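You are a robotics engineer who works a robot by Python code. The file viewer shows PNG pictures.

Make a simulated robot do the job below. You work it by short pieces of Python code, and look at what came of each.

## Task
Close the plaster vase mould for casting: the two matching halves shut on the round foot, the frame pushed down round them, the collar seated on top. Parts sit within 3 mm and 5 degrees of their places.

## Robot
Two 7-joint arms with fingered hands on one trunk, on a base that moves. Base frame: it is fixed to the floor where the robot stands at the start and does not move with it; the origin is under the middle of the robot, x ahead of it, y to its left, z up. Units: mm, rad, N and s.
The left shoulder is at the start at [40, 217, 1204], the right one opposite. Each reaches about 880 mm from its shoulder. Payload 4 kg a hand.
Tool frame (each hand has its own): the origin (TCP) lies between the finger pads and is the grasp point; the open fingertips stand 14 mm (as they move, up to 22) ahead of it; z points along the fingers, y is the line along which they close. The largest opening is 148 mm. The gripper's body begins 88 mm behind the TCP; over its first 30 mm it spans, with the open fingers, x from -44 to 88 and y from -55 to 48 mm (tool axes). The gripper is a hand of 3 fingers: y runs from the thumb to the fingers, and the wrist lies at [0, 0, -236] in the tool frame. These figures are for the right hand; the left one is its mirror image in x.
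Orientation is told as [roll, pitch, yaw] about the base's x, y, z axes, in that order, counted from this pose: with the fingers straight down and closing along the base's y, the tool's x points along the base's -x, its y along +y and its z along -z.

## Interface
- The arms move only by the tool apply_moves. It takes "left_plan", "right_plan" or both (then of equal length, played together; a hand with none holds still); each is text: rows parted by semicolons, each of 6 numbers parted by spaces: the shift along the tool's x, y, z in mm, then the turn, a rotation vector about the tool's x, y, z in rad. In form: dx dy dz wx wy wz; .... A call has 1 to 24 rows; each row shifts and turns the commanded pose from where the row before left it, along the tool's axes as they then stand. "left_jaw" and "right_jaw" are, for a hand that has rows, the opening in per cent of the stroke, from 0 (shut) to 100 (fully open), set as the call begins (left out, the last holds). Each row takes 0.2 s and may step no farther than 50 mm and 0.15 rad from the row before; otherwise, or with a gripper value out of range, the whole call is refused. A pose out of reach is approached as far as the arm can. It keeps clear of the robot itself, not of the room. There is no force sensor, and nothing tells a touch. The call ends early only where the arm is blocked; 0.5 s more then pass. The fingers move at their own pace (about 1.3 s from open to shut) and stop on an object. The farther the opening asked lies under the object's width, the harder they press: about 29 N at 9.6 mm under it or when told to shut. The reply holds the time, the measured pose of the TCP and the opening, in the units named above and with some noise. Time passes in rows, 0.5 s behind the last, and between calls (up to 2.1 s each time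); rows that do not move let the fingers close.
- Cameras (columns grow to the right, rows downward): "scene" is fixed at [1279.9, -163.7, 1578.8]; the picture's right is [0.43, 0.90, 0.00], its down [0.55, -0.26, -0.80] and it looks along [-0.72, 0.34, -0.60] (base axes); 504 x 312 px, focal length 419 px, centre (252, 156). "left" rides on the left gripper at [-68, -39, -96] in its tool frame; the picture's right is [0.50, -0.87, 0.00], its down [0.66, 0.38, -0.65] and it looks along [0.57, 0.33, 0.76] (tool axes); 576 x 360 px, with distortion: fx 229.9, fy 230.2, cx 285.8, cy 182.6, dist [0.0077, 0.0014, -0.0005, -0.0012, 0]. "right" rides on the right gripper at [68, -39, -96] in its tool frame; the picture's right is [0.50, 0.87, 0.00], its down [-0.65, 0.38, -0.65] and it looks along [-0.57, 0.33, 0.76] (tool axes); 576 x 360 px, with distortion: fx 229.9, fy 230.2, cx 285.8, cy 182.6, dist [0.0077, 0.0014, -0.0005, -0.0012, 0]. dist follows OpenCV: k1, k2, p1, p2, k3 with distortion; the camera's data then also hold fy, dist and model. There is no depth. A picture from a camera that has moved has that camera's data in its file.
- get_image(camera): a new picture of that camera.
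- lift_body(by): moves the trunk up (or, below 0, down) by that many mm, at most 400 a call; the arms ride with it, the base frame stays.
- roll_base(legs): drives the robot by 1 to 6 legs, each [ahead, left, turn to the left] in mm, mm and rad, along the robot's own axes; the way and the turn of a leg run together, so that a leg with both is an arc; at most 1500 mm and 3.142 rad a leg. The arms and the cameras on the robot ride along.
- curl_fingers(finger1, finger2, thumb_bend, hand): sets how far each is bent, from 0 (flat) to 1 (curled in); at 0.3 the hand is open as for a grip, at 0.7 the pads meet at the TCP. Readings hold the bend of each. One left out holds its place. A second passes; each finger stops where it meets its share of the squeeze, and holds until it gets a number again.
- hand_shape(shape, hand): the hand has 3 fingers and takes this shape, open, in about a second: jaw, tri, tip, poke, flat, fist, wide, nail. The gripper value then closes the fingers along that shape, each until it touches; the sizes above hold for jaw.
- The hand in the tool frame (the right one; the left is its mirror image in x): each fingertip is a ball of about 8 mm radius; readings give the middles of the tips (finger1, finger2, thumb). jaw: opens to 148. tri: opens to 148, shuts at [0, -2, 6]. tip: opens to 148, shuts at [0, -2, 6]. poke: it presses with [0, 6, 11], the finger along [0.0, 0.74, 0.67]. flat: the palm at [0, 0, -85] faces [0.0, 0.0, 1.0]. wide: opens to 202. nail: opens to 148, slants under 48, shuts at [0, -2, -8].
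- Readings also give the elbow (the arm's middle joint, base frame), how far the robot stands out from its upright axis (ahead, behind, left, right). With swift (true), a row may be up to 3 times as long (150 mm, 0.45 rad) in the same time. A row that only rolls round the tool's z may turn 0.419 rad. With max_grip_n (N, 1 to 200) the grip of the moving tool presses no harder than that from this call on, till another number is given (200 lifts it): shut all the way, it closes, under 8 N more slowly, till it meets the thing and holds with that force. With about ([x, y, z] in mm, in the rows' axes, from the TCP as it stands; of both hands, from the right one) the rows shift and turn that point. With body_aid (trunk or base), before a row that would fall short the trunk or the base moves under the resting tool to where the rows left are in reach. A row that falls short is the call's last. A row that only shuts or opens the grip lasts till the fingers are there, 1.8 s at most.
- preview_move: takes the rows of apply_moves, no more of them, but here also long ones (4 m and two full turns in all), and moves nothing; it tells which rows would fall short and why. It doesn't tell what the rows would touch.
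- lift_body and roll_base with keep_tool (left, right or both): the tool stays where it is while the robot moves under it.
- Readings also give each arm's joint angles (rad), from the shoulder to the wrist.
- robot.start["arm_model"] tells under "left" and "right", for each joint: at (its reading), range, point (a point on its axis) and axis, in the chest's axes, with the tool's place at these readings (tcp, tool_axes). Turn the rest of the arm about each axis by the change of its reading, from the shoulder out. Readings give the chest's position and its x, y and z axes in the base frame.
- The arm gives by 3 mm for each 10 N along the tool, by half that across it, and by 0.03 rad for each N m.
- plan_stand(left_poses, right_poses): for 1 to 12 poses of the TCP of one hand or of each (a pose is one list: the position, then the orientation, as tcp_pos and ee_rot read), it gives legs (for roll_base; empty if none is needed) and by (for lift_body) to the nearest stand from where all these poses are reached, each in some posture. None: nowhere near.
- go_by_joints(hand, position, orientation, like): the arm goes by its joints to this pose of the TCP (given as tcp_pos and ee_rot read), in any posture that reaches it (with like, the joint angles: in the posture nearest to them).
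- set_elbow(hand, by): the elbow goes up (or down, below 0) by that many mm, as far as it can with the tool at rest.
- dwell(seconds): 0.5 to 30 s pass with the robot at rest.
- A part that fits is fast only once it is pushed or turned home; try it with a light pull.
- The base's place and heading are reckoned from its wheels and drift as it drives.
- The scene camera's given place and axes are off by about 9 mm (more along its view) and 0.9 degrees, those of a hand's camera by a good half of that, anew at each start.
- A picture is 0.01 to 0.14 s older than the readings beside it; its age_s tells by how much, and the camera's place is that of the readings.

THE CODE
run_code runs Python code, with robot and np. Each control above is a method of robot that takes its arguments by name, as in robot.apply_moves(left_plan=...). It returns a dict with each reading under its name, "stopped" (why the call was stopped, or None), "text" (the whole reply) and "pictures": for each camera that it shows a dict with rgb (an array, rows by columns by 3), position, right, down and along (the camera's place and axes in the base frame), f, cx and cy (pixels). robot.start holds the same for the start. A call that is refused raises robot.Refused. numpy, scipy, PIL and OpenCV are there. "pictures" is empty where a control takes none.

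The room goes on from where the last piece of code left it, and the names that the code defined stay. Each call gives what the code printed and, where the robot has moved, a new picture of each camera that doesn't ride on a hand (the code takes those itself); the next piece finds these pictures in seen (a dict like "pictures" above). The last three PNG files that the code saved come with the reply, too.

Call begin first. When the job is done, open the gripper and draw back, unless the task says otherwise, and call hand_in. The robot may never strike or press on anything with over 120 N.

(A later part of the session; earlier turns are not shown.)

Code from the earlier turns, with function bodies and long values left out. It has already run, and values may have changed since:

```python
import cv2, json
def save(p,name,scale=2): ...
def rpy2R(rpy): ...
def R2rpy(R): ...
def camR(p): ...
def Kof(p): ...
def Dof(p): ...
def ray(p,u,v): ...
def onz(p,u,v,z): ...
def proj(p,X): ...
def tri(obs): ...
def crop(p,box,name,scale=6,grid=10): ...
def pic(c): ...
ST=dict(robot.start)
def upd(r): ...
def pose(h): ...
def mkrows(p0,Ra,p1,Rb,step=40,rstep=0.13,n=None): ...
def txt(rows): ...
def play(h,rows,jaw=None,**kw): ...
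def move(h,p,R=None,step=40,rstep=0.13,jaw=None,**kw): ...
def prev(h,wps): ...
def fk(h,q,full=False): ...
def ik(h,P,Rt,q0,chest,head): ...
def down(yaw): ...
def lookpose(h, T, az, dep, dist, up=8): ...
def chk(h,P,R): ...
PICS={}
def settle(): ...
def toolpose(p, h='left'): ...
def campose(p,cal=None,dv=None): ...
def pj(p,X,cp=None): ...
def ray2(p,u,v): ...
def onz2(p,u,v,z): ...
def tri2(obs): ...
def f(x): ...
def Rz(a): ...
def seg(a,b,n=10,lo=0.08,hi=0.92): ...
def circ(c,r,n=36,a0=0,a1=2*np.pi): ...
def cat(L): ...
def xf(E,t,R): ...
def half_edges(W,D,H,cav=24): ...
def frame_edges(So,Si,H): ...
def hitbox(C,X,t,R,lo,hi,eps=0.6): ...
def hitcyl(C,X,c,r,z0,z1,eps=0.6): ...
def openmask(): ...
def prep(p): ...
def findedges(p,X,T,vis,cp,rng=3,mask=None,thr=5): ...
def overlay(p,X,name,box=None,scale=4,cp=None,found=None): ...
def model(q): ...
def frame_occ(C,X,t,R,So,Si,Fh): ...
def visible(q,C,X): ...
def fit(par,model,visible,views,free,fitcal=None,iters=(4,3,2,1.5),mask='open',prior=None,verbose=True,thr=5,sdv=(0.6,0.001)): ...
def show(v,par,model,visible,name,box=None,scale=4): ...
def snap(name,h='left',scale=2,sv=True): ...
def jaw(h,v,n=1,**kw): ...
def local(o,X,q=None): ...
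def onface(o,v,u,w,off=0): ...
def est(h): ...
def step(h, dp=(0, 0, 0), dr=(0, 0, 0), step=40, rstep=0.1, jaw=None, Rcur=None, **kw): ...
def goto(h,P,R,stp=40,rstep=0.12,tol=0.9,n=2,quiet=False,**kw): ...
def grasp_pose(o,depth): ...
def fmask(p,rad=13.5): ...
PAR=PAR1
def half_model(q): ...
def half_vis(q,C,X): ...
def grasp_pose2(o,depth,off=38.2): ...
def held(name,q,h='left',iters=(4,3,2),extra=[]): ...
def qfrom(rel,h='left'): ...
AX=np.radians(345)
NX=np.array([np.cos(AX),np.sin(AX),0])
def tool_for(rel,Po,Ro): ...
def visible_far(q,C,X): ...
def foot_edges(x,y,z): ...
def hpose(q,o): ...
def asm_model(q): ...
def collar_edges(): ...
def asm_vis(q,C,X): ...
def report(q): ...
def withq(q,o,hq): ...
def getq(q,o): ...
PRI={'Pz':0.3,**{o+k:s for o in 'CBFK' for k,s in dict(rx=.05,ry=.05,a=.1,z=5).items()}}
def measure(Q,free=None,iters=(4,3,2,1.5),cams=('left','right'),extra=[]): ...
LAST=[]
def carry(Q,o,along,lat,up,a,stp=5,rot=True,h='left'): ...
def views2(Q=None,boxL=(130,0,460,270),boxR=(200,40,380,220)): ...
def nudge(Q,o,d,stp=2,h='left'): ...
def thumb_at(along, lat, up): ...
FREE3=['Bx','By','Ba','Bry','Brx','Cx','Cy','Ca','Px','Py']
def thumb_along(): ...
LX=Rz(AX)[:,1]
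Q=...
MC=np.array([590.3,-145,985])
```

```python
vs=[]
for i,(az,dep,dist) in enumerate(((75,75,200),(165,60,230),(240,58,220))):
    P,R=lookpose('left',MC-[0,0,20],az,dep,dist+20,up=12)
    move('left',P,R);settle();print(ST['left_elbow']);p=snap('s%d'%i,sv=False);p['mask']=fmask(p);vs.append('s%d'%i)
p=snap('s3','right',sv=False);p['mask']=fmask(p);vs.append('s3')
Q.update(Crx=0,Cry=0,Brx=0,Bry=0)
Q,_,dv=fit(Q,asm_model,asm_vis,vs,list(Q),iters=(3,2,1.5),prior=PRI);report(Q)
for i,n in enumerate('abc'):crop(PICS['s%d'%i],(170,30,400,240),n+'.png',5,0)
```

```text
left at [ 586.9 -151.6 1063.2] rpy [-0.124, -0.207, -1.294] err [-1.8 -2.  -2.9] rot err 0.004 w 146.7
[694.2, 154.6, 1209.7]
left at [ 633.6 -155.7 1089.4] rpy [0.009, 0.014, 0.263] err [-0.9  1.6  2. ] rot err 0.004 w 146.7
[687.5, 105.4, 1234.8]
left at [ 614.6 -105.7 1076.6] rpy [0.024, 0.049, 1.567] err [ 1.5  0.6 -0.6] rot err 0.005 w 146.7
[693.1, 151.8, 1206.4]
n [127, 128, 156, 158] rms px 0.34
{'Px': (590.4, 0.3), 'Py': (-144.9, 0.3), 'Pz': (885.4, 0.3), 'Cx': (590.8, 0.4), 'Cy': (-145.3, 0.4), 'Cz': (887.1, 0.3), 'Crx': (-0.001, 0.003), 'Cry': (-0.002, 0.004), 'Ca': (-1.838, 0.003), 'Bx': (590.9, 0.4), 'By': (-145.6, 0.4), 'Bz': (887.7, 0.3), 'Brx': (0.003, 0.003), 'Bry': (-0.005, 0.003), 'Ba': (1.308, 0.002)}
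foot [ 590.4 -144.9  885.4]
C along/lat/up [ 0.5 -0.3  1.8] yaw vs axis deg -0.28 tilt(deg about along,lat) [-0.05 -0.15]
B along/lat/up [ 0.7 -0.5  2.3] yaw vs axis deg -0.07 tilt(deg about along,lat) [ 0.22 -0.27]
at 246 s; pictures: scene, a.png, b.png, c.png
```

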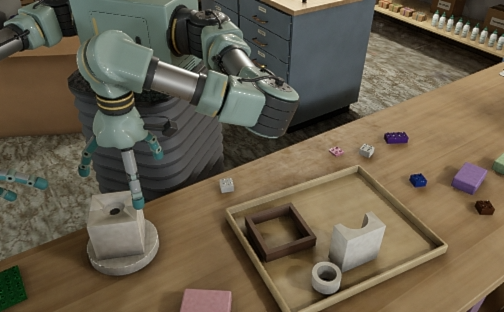

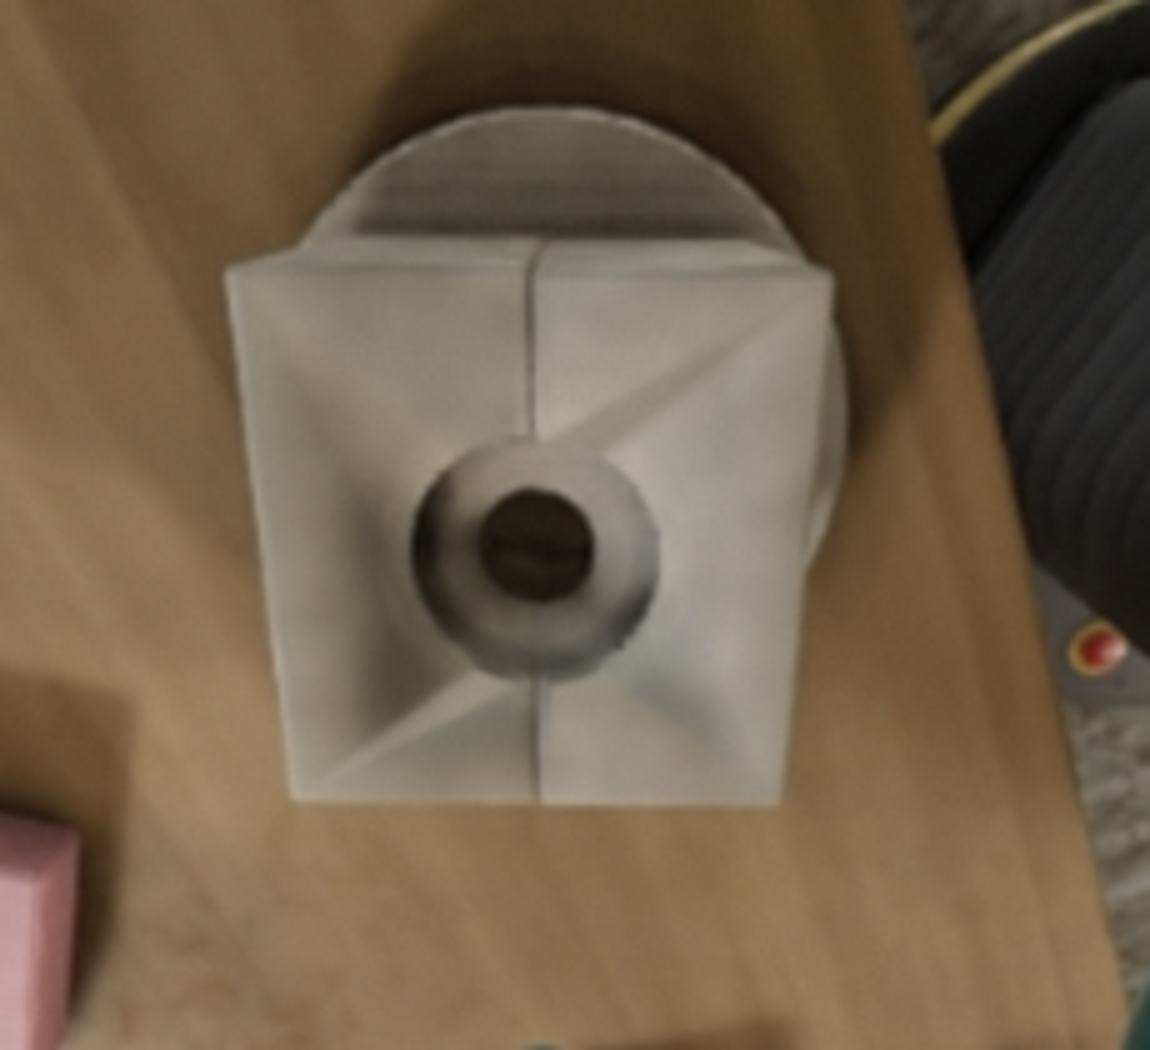

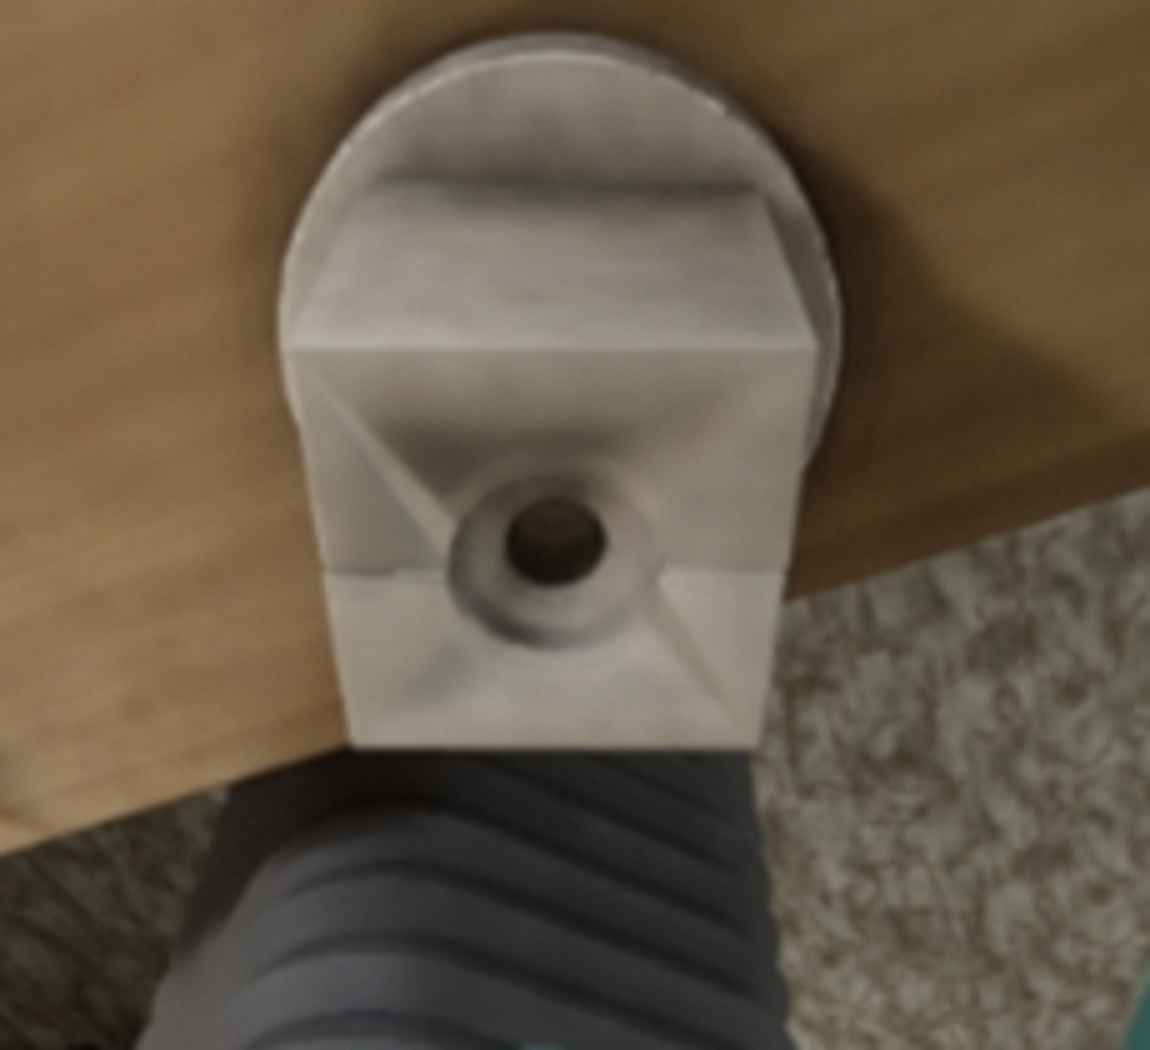

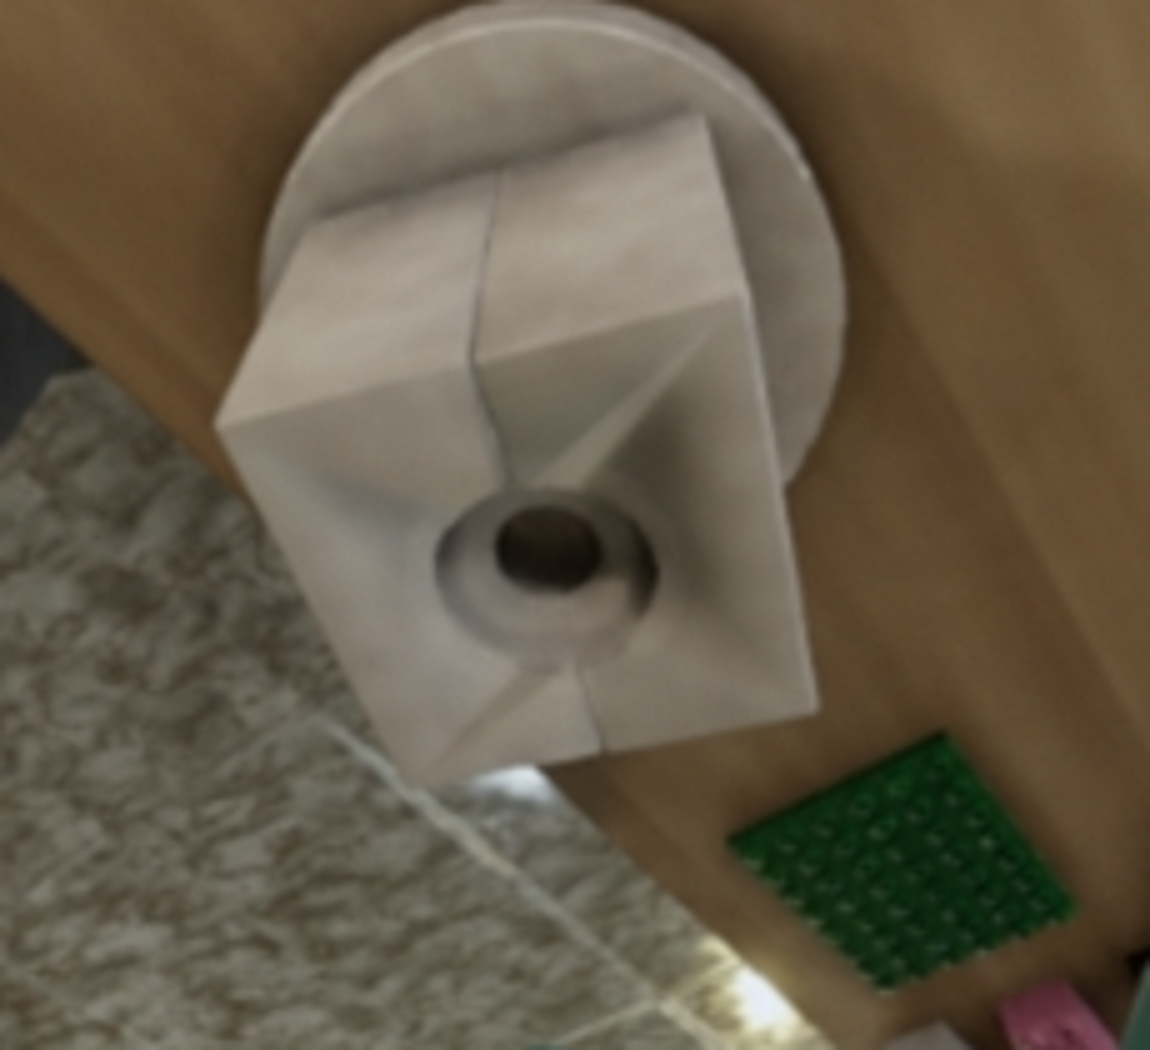

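```python
QS=dict(Q)
r=prev('left',[((590,-145,1060),down(np.radians(120))),((590,-145,1040),down(np.radians(165))),((590,-145,950),down(np.radians(165)))])
chk('left',np.array((590,-145,950)),down(np.radians(165)))
FP=np.array([PAR['Fx'],PAR['Fy'],PAR['zt']])
Rf=down(PAR['Fa']+np.pi)
move('left',(660,50,1060),down(np.radians(130)))
goto('left',FP+[0,0,100],Rf,n=0)
r=upd(robot.hand_shape(shape='wide',hand='left'));print(ST['left_fingertips'],ST['left_grip_width'],ST['left_bend'])
p=snap('fr1');p['mask']=fmask(p)
for v in (88,80,72):jaw('left',v,n=2)
```

```text
every row is in reach
left fingertips at the last pose, as now bent (base frame): [[511.0, -165.0, 944.0], [648.0, -202.0, 943.0], [612.0, -65.0, 944.0]]
P [ 590 -145  950] rpy [0.   0.   2.88] q [ 1.13  0.61 -1.01  1.93 -2.85  2.56  2.25] err 0.0 elbow [ 666.  106. 1088.]
left at [ 659.7   50.1 1060.5] rpy [0.0, -0.001, 2.267] err [-0.3  0.1  0.5] rot err 0.002 w 146.7
left at [713.5 182.2 966.7] err [-0.6  0.2 -0. ] rot err [-0.002 -0.001  0.004] elbow [ 593.  441. 1222.] q [0.984, 1.665, -1.021, 2.098, -2.122, 1.827, 2.199]
[[-95.2, 55.0, -10.9], [95.2, 53.9, -10.9], [-0.5, -108.4, -13.2]] 201.1 [0.05, 0.05, 0.0]
left w 177.5 bend [0.18, 0.18, 0.13] tips [[-83.4, 47.8, -4.2], [83.8, 48.4, -2.8], [-0.1, -96.3, -4.1]]
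left w 161.2 bend [0.25, 0.25, 0.22] tips [[-76.4, 44.2, 2.0], [76.6, 44.0, 1.7], [0.2, -88.8, 2.6]]
left w 145.7 bend [0.32, 0.31, 0.31] tips [[-68.4, 39.4, 7.0], [69.0, 38.9, 7.0], [-0.3, -79.5, 6.3]]
at 257 s; pictures: scene, fr1.png
```

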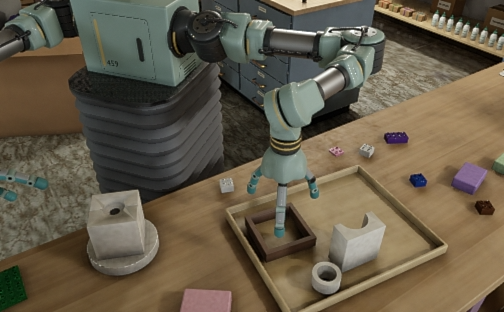

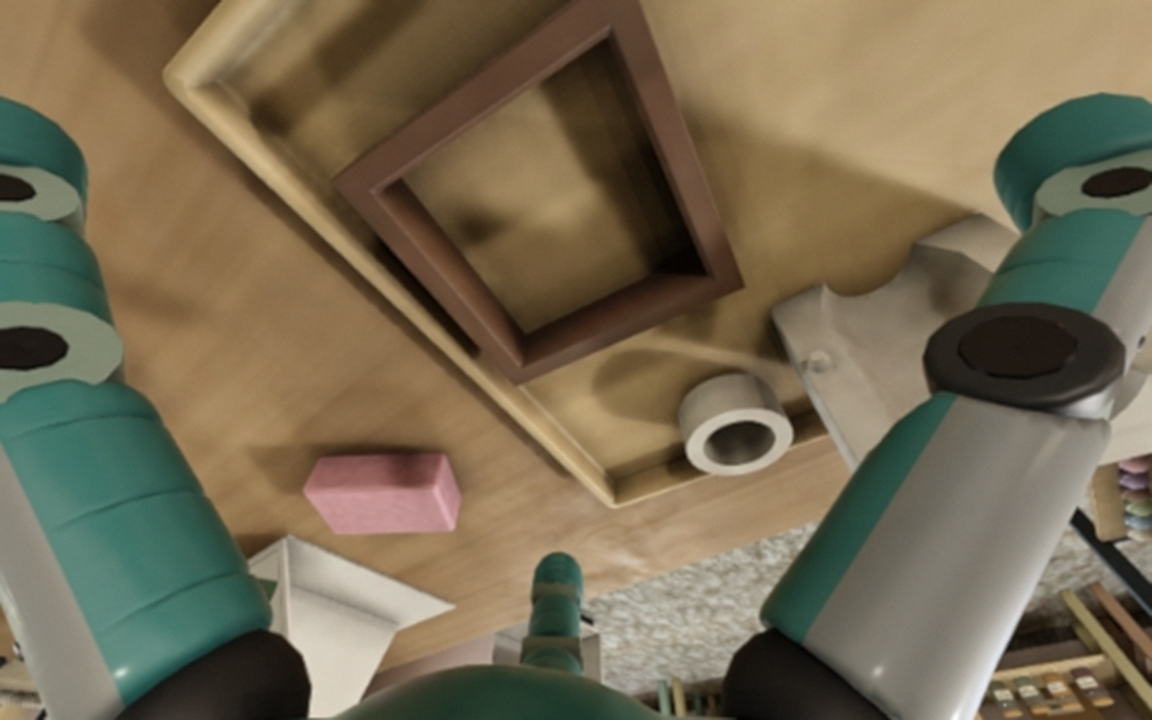

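```python
crop(PICS['fr1'],(150,0,390,205),'a.png',7)
def fm2(q):
    L=[]
    def sq(sx,sy,z,n=12):
        c=[(-sx,-sy),(sx,-sy),(sx,sy),(-sx,sy)]
        return [seg((*c[i],z),(*c[(i+1)%4],z),n) for i in range(4)]
    L+=sq(q['Sox']/2,q['Soy']/2,q['Fh'])+sq(q['Sox']/2,q['Soy']/2,0)+sq(q['Six']/2,q['Siy']/2,q['Fh']-q['ch'])+sq(q['Sb']/2,q['Sb']/2,0)
    return xf(cat(L),np.array([q['Fx'],q['Fy'],q['zt']]),Rz(q['Fa']))
def fv2(q,C,X):
    occ=frame_occ(C,X,np.array([q['Fx'],q['Fy'],q['zt']]),Rz(q['Fa']),min(q['Sox'],q['Soy']),max(q['Six'],q['Siy'],q['Sb']),q['Fh']-q['ch'])
    occ|=hitbox(C,X,np.zeros(3),np.eye(3),(590,90,860),(910,108,881))
    return ~occ
q=dict(Fx=PAR['Fx'],Fy=PAR['Fy'],zt=PAR['zt'],Fa=PAR['Fa'],Sox=121.6,Soy=121.6,Six=98,Siy=98,Sb=99,Fh=26.4,ch=1.0)
qf,_,dv=fit(q,fm2,fv2,['v1','v6','v7','fr1','b1'],list(q),iters=(2.5,2,1.5),prior=dict(zt=.3,ch=1.5),thr=3.5)
show('fr1',qf,fm2,fv2,'b.png',(150,0,390,205),7)
```

```text
n [77, 110, 59, 119, 68] rms px 0.27
{'Fx': (714.2, 0.3), 'Fy': (181.7, 0.3), 'zt': (866.6, 0.3), 'Fa': (-0.057, 0.002), 'Sox': (120.6, 0.4), 'Soy': (121.3, 0.3), 'Six': (98.0, 0.3), 'Siy': (100.7, 0.3), 'Sb': (100.4, 0.3), 'Fh': (27.1, 0.3), 'ch': (-0.552, 0.3)}
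at 257 s; pictures: a.png, b.png
```

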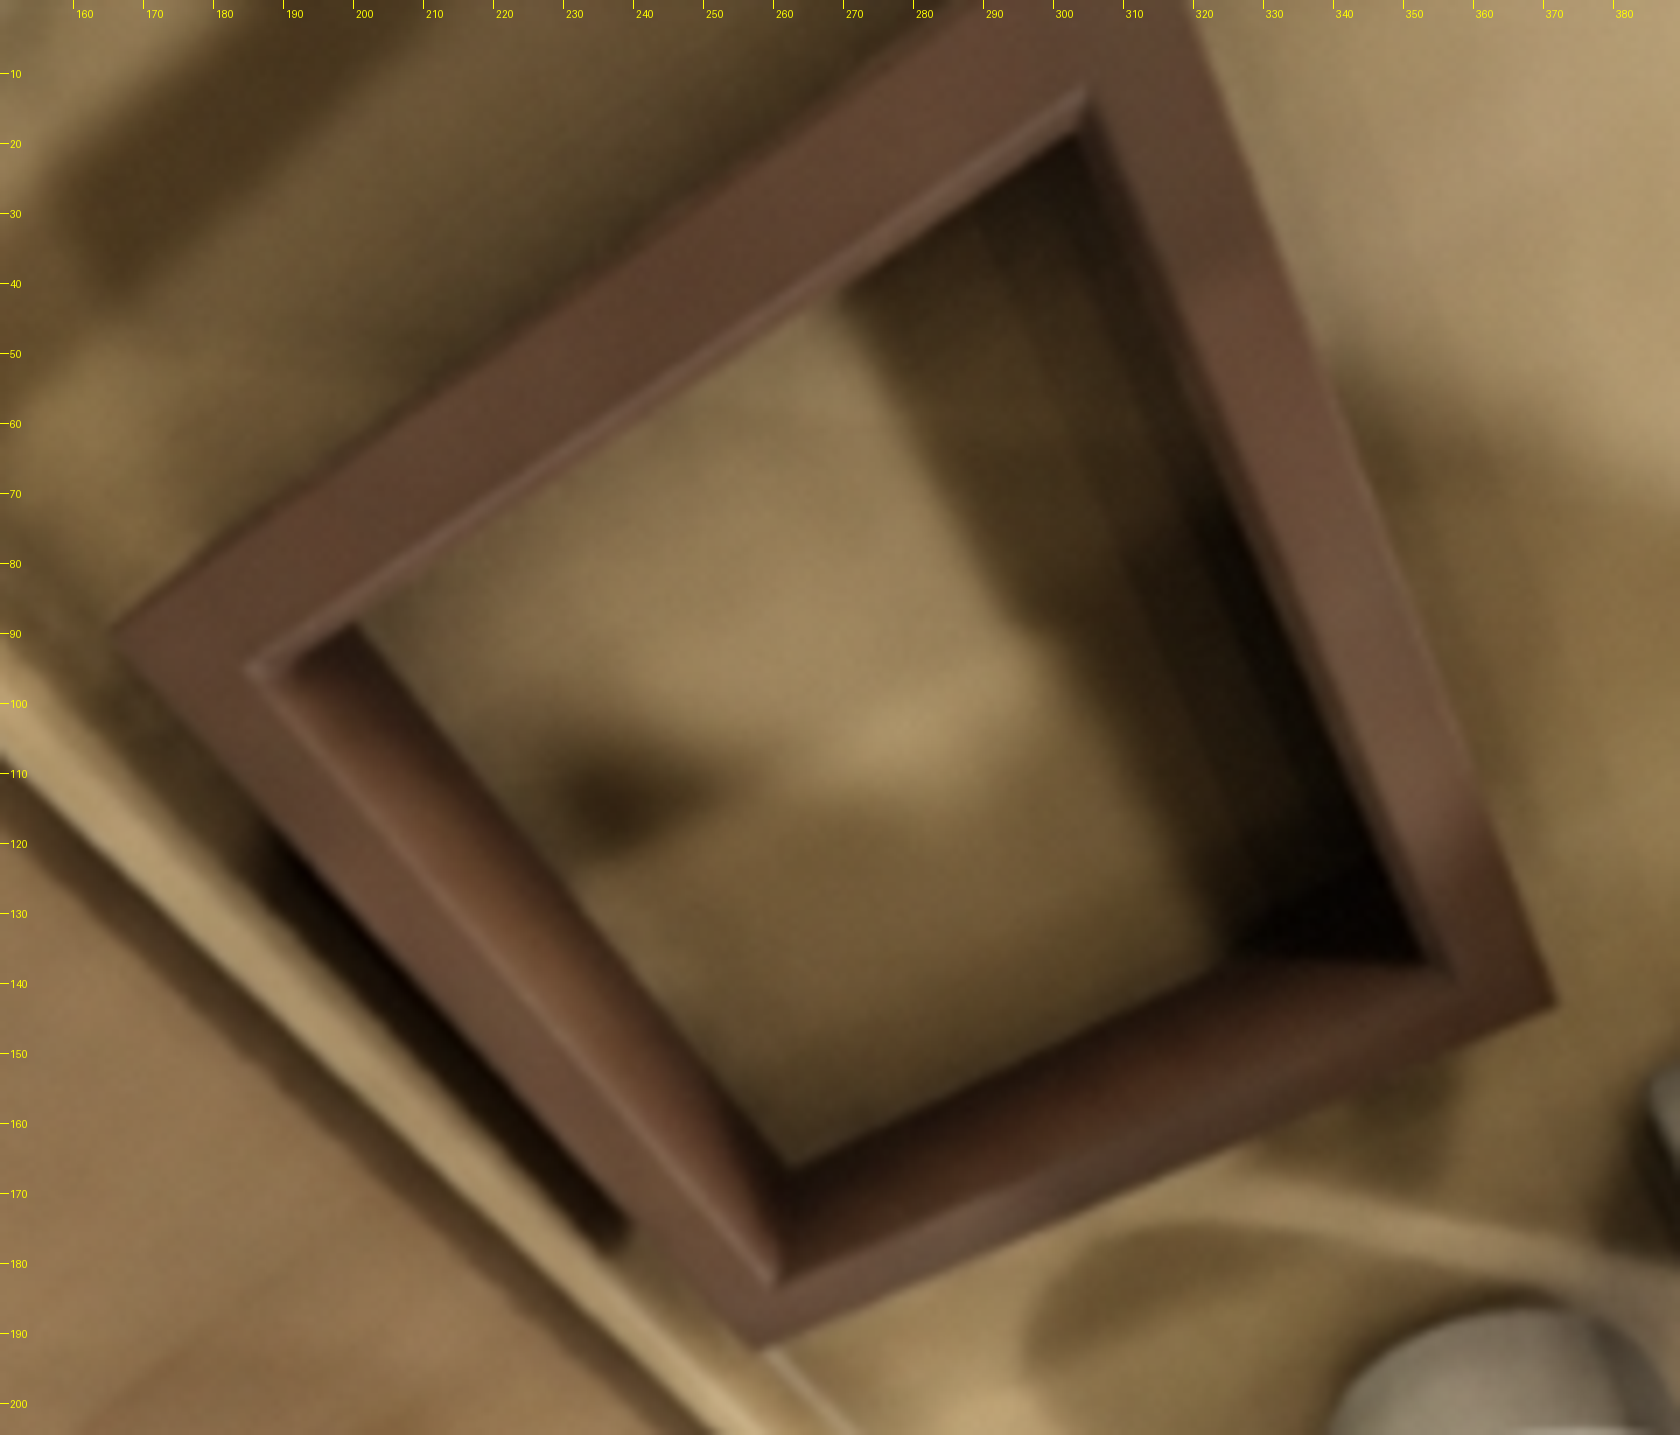

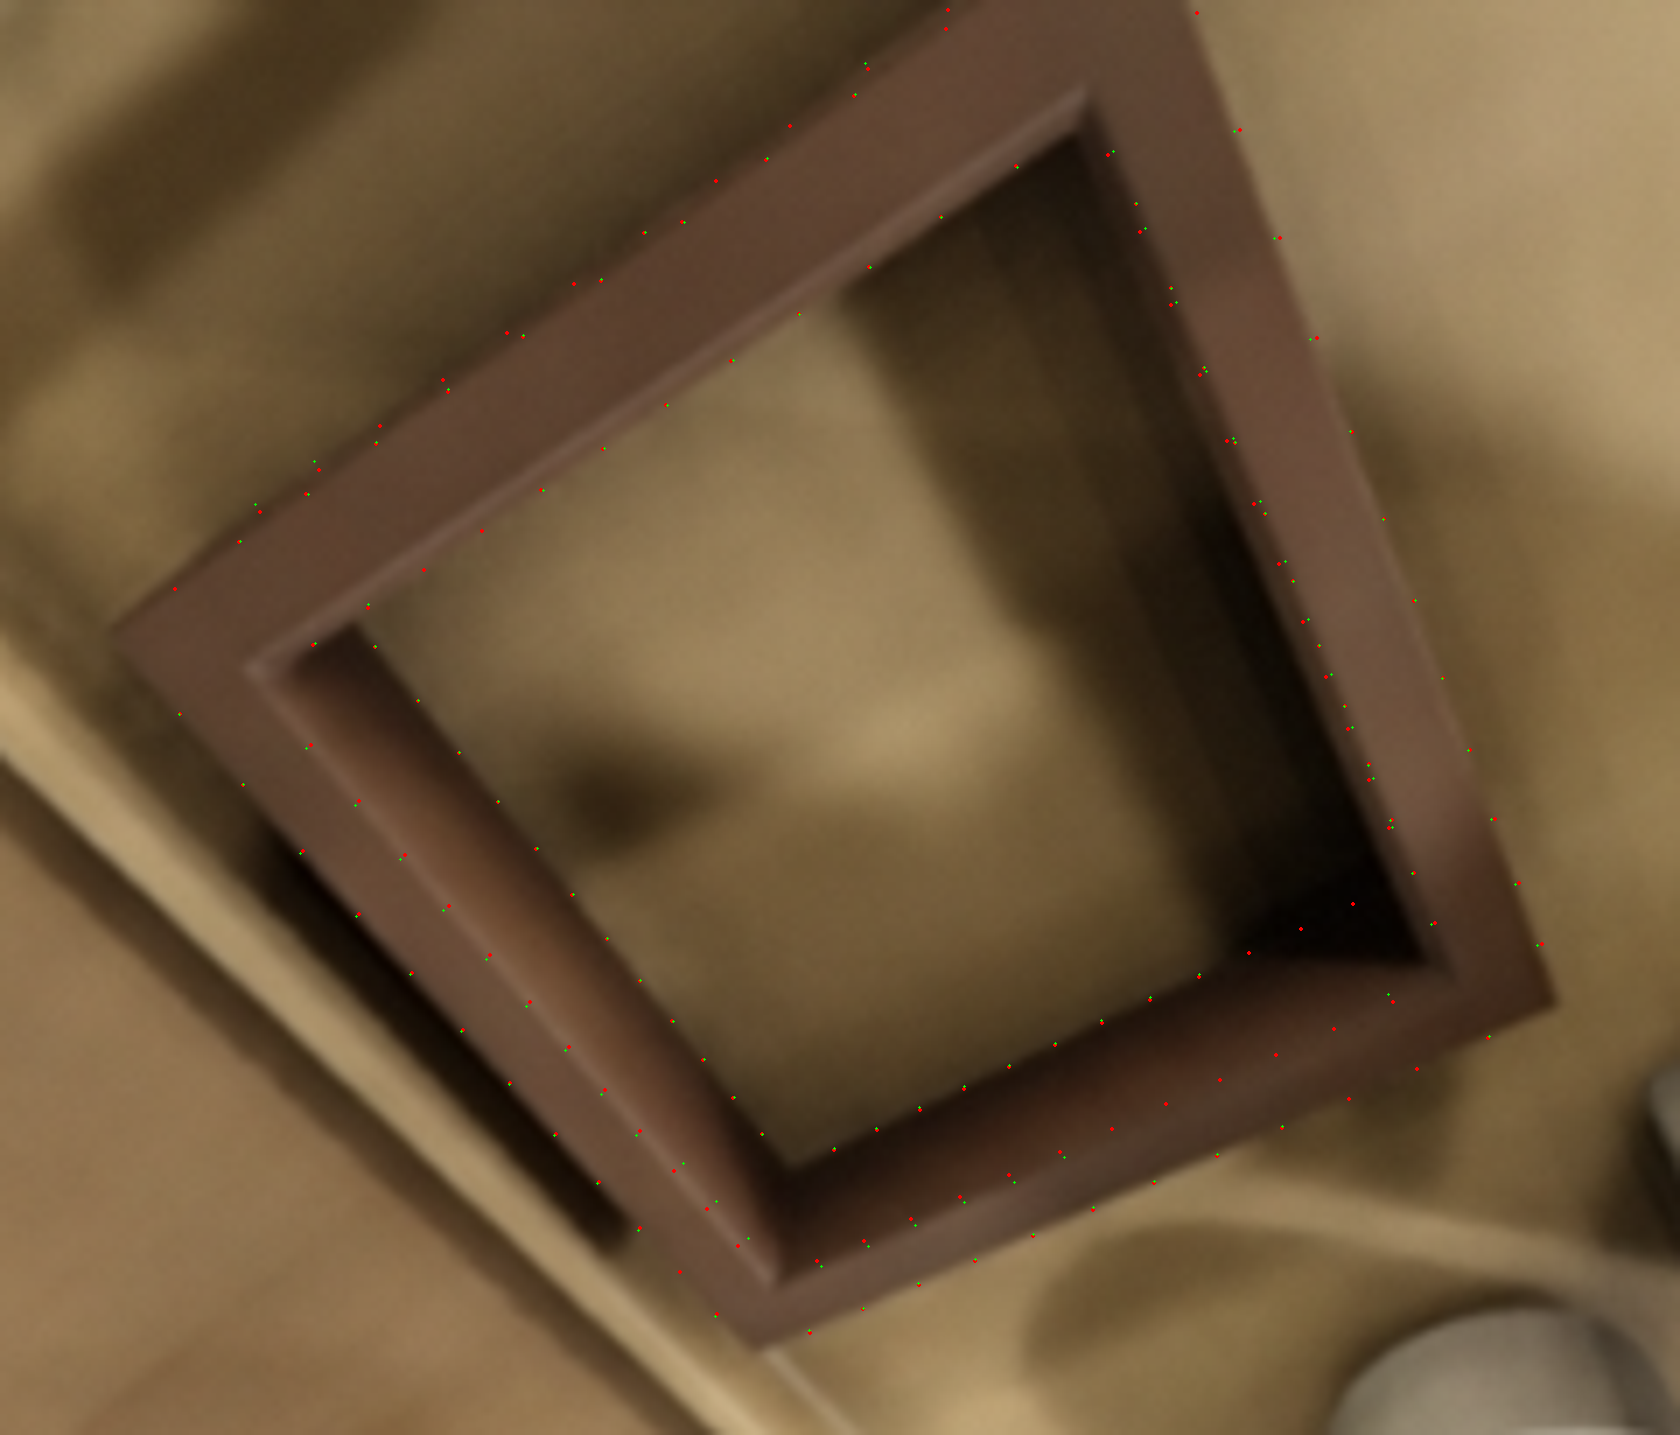

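```python
p=PICS['fr1']
def floc(uv,z):
    C,R=p['cp'];x=cv2.undistortPoints(np.array([[[uv[0]+.5,uv[1]+.5]]],float),Kof(p),Dof(p))[0,0];d=R@np.array([x[0],x[1],1.])
    X=C+d*(z-C[2])/d[2];return ((X-[qf['Fx'],qf['Fy'],0])@Rz(qf['Fa']))[:2].round(1)
zt=qf['zt']+27
print('outer',[floc(uv,zt) for uv in [(165.5,90.5),(372,143),(258,192.7)]])
print('chamfer top',[floc(uv,zt) for uv in [(184.5,94.5),(304.5,11.7),(359,140),(260.5,183.5)]])
for c in (2,3,4):print('silh',c,[floc(uv,zt-c) for uv in [(191,94.5),(304,18),(353.5,137)]])
for c in (0,2,3,4):print('bottom',c,[floc(uv,qf['zt']+c) for uv in [(200.5,88.3),(262.5,166.3),(325,137)]])
# mould size
def mm(q):
    w=q['MW']/2;d=q['MD']/2;H=q['MH'];L=[];c=[(-w,-d),(w,-d),(w,d),(-w,d)]
    for i in range(4):
        L+=[seg((*c[i],H),(*c[(i+1)%4],H),14),seg((*c[i],0),(*c[(i+1)%4],0),10),seg((*c[i],0),(*c[i],H),10)]
    return cat([xf(cat(L),np.array([q['Mx'],q['My'],q['Mz']]),Rz(q['Ma'])),foot_edges(q['Px'],q['Py'],q['Pz'])])
def mv(q,C,X):
    return ~(hitbox(C,X,np.array([q['Mx'],q['My'],q['Mz']]),Rz(q['Ma']),(-q['MW']/2,-q['MD']/2,0),(q['MW']/2,q['MD']/2,q['MH']),.3)|hitcyl(C,X,(q['Px'],q['Py']),PAR['Pr'],862,q['Pz'],.3))
q=dict(Mx=590.8,My=-145.4,Mz=887,Ma=1.305,MW=95.5,MD=95,MH=99,Px=590.4,Py=-144.9,Pz=885.3)
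qm,_,_=fit(q,mm,mv,['s0','s1','s2','s3'],list(q),iters=(2,1.5),prior=dict(Pz=.3,Mz=1))
```

```text
outer [array([-60.1, -60.6]), array([59.9, 59.9]), array([ 60.1, -59.7])]
chamfer top [array([-51. , -50.6]), array([-51. ,  50.2]), array([51.5, 51.1]), array([ 50.8, -50.4])]
silh 2 [array([-48.4, -47.4]), array([-48.2,  48.6]), array([47.6, 47.9])]
silh 3 [array([-48.3, -47.9]), array([-48. ,  48.6]), array([48.3, 47.9])]
silh 4 [array([-48.2, -48.5]), array([-47.9,  48.6]), array([48.9, 47.9])]
bottom 0 [array([-45.5, -49.9]), array([ 49.6, -49.8]), array([50.1, 23.7])]
bottom 2 [array([-45.7, -49. ]), array([ 48.5, -48.8]), array([48.9, 23.9])]
bottom 3 [array([-45.8, -48.5]), array([ 47.9, -48.3]), array([48.4, 24. ])]
bottom 4 [array([-45.9, -48. ]), array([ 47.3, -47.9]), array([47.8, 24.1])]
n [100, 122, 136, 126] rms px 0.31
{'Mx': (590.8, 0.3), 'My': (-145.5, 0.3), 'Mz': (887.5, 0.4), 'Ma': (1.301, 0.002), 'MW': (95.1, 0.2), 'MD': (94.9, 0.2), 'MH': (99.0, 0.4), 'Px': (590.4, 0.3), 'Py': (-144.9, 0.3), 'Pz': (885.5, 0.2)}
at 257 s; pictures: none, as the robot has not moved
```

```python
PAR.update(So=120.3,Si=96.4,Fh=27,Fx=714.2,Fy=181.8,Fa=-0.057)
def frame_edges(So,Si,H):
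    L=[]
    def sq(s,z,n=10):
        c=[(-s,-s),(s,-s),(s,s),(-s,s)]
        return [seg((*c[i],z),(*c[(i+1)%4],z),n) for i in range(4)]
    L+=sq(So/2,H,12)+sq(So/2,0,12)+sq(Si/2,H-3)+sq(Si/2,3)
    for x in(-So/2,So/2):
        for y in(-So/2,So/2):L.append(seg((x,y,0),(x,y,H),4,.25,.75))
    return cat(L)
def frame_occ(C,X,t,R,So,Si,Fh):
    occ=np.zeros(len(X),bool)
    for k in range(4):
        occ|=hitbox(C,X,t,R@Rz(k*np.pi/2),(-So/2,Si/2,3),(So/2,So/2,Fh-3),0.3)
        occ|=hitbox(C,X,t,R@Rz(k*np.pi/2),(-So/2,Si/2+3,0),(So/2,So/2,Fh),0.3)
    return occ
def fr_model(q): return xf(frame_edges(PAR['So'],PAR['Si'],PAR['Fh']),*hpose(q,''))
def fr_vis(q,C,X): return ~frame_occ(C,X,*hpose(q,''),PAR['So'],PAR['Si'],PAR['Fh'])
def heldg(name,q,model,vis,h='left',iters=(4,3,2),extra=[],free=None,prior=dict(z=5,rx=.1,ry=.1,a=.1)):
    p=snap(name,h);p['mask']=fmask(p)
    q1,_,_=fit(q,model,vis,[name]+extra,free or list(q),iters=iters,prior=prior,thr=4)
    t,R=p['tp'];P,Ro=hpose(q1,'')
    rel=(R.T@(P-t),R.T@Ro);print('in tool',rel[0].round(1),'tcp',t.round(1),'tips',ST[h+'_fingertips'])
    return q1,rel
Rf=down(PAR['Fa']+np.pi)
Pg=np.array([PAR['Fx'],PAR['Fy'],866.7+27-11+6.5])+4*Rf[:,1]
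jaw('left',84,n=2)
goto('left',Pg+[0,0,25],Rf,stp=20,n=0)
goto('left',Pg,Rf,stp=8)
print(np.array(ST['left_fingertips'])@Rf.T+Pg)
q=dict(x=PAR['Fx'],y=PAR['Fy'],z=866.7,rx=0,ry=0,a=PAR['Fa'])
q1,rel=heldg('fr2',q,fr_model,fr_vis)
```

```text
left w 169.1 bend [0.21, 0.21, 0.17] tips [[-79.9, 45.5, -1.2], [81.1, 45.6, -1.4], [0.1, -92.7, -1.2]]
left at [714.7 180.1 913.2] err [ 0.7  2.3 -1. ] rot err [ 0.     0.003 -0.002] elbow [ 600.  430. 1212.] q [0.904, 1.634, -1.119, 2.077, -2.129, 1.63, 2.29]
left at [713.5 177.5 889.5] err [-0.5 -0.3  0.3] rot err [ 0.008  0.002 -0.003] elbow [ 607.  429. 1201.] q [0.867, 1.604, -1.148, 2.063, -2.155, 1.574, 2.335]
[[631.61  136.932 890.4  ]
 [792.343 127.66  890.6  ]
 [719.353 270.35  890.4  ]]
n [75] rms px 0.25
{'x': (712.6, 0.6), 'y': (182.0, 0.6), 'z': (867.3, 0.7), 'rx': (0.002, 0.006), 'ry': (0.005, 0.003), 'a': (-0.058, 0.002)}
in tool [-1.1 -4.3 22.3] tcp [713.5 177.5 889.5] tips [[-79.9, 45.5, -1.2], [81.1, 45.6, -1.4], [0.1, -92.7, -1.2]]
at 263 s; pictures: scene, fr2.png
```

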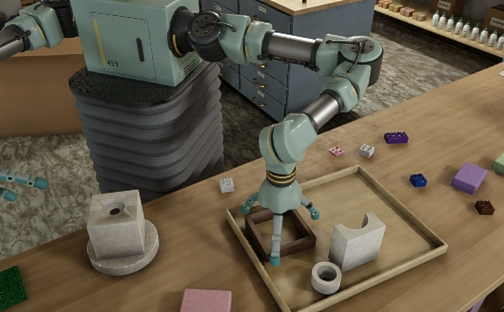

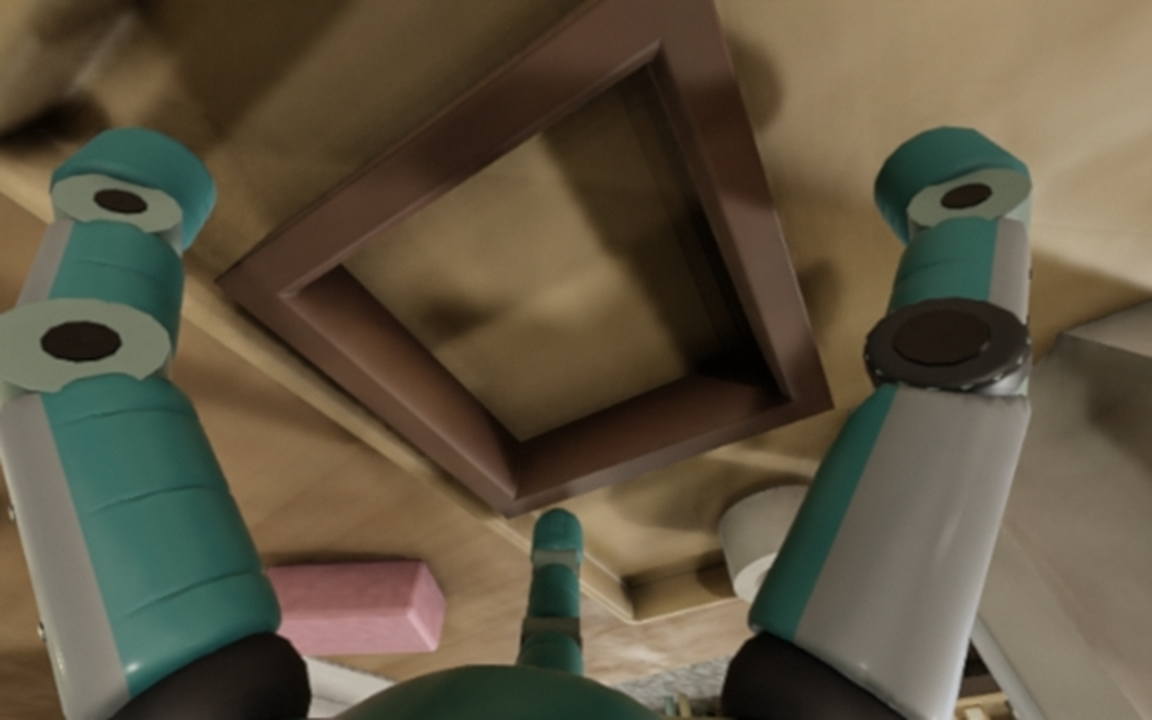

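```python
for v in (76,72,69,66,63):
    jaw('left',v,n=2)
settle()
q1,rel=heldg('fr3',q1,fr_model,fr_vis,iters=(5,3,2))
```

```text
left w 149.9 bend [0.28, 0.28, 0.25] tips [[-74.5, 41.7, 3.5], [73.5, 42.3, 4.3], [-0.3, -84.6, 4.2]]
left w 145.8 bend [0.3, 0.31, 0.31] tips [[-69.9, 41.2, 5.9], [70.2, 40.0, 6.3], [0.2, -81.6, 5.5]]
left w 140.9 bend [0.33, 0.33, 0.33] tips [[-66.7, 36.4, 7.1], [68.4, 37.2, 7.2], [0.5, -72.8, 8.0]]
left w 135.7 bend [0.34, 0.34, 0.35] tips [[-66.4, 34.4, 7.4], [65.6, 34.2, 7.6], [0.4, -62.8, 10.0]]
left w 134.3 bend [0.35, 0.35, 0.35] tips [[-65.9, 30.6, 8.7], [66.0, 32.9, 8.1], [0.3, -61.9, 9.8]]
n [34] rms px 0.26
{'x': (712.5, 0.7), 'y': (185.7, 0.7), 'z': (869.0, 0.8), 'rx': (-0.005, 0.009), 'ry': (0.028, 0.006), 'a': (-0.069, 0.006)}
in tool [-1.5 -8.1 20.9] tcp [713.5 177.5 889.8] tips [[-65.7, 31.3, 7.7], [66.0, 32.9, 8.1], [0.3, -61.9, 9.8]]
at 270 s; pictures: scene, fr3.png
```

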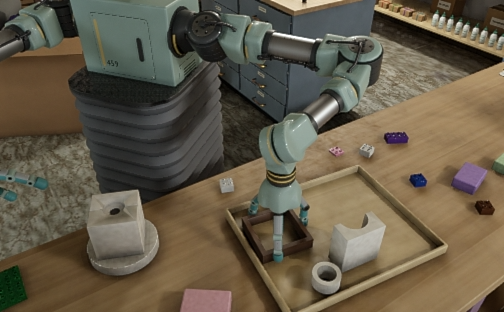

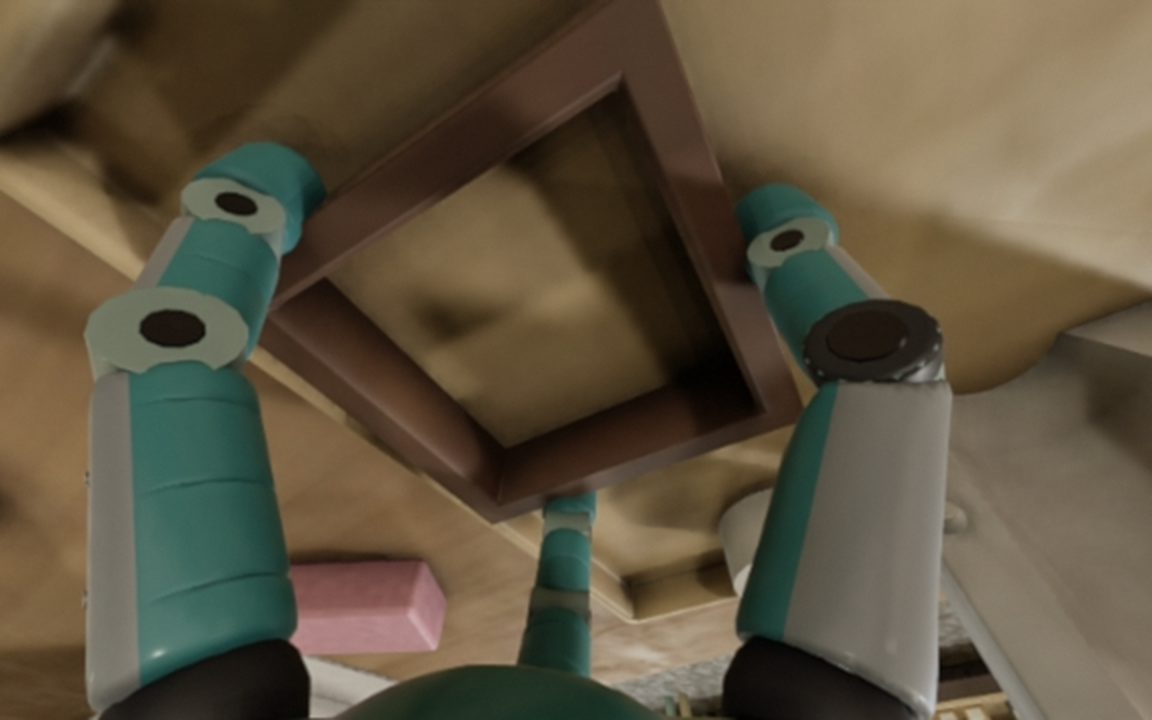

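```python
rel=(np.array([0,5,22.5]),rel[1])
q1,rel=heldg('fr3',qfrom(rel),fr_model,fr_vis,iters=(8,5,3,2))
step('left',(0,0,8),step=2.5);settle()
q1,rel=heldg('fr4',qfrom(rel),fr_model,fr_vis,iters=(8,5,3,2))
show('fr4',q1,fr_model,fr_vis,'a.png',(100,0,440,280),4)
```

```text
n [60] rms px 0.27
{'x': (712.8, 0.6), 'y': (174.0, 0.6), 'z': (867.2, 0.7), 'rx': (0.004, 0.005), 'ry': (0.006, 0.004), 'a': (-0.064, 0.003)}
in tool [-0.4  3.6 22.7] tcp [713.5 177.5 889.8] tips [[-65.7, 31.3, 7.7], [66.0, 32.9, 8.1], [0.3, -61.9, 9.8]]
n [64] rms px 0.25
{'x': (714.0, 0.6), 'y': (173.2, 0.6), 'z': (874.6, 0.7), 'rx': (0.002, 0.005), 'ry': (0.006, 0.004), 'a': (-0.061, 0.003)}
in tool [-0.4  4.1 22.8] tcp [714.7 177.1 897.4] tips [[-65.7, 31.3, 7.7], [66.0, 32.9, 8.1], [0.3, -61.9, 9.8]]
at 272 s; pictures: scene, fr3.png, fr4.png, a.png
```

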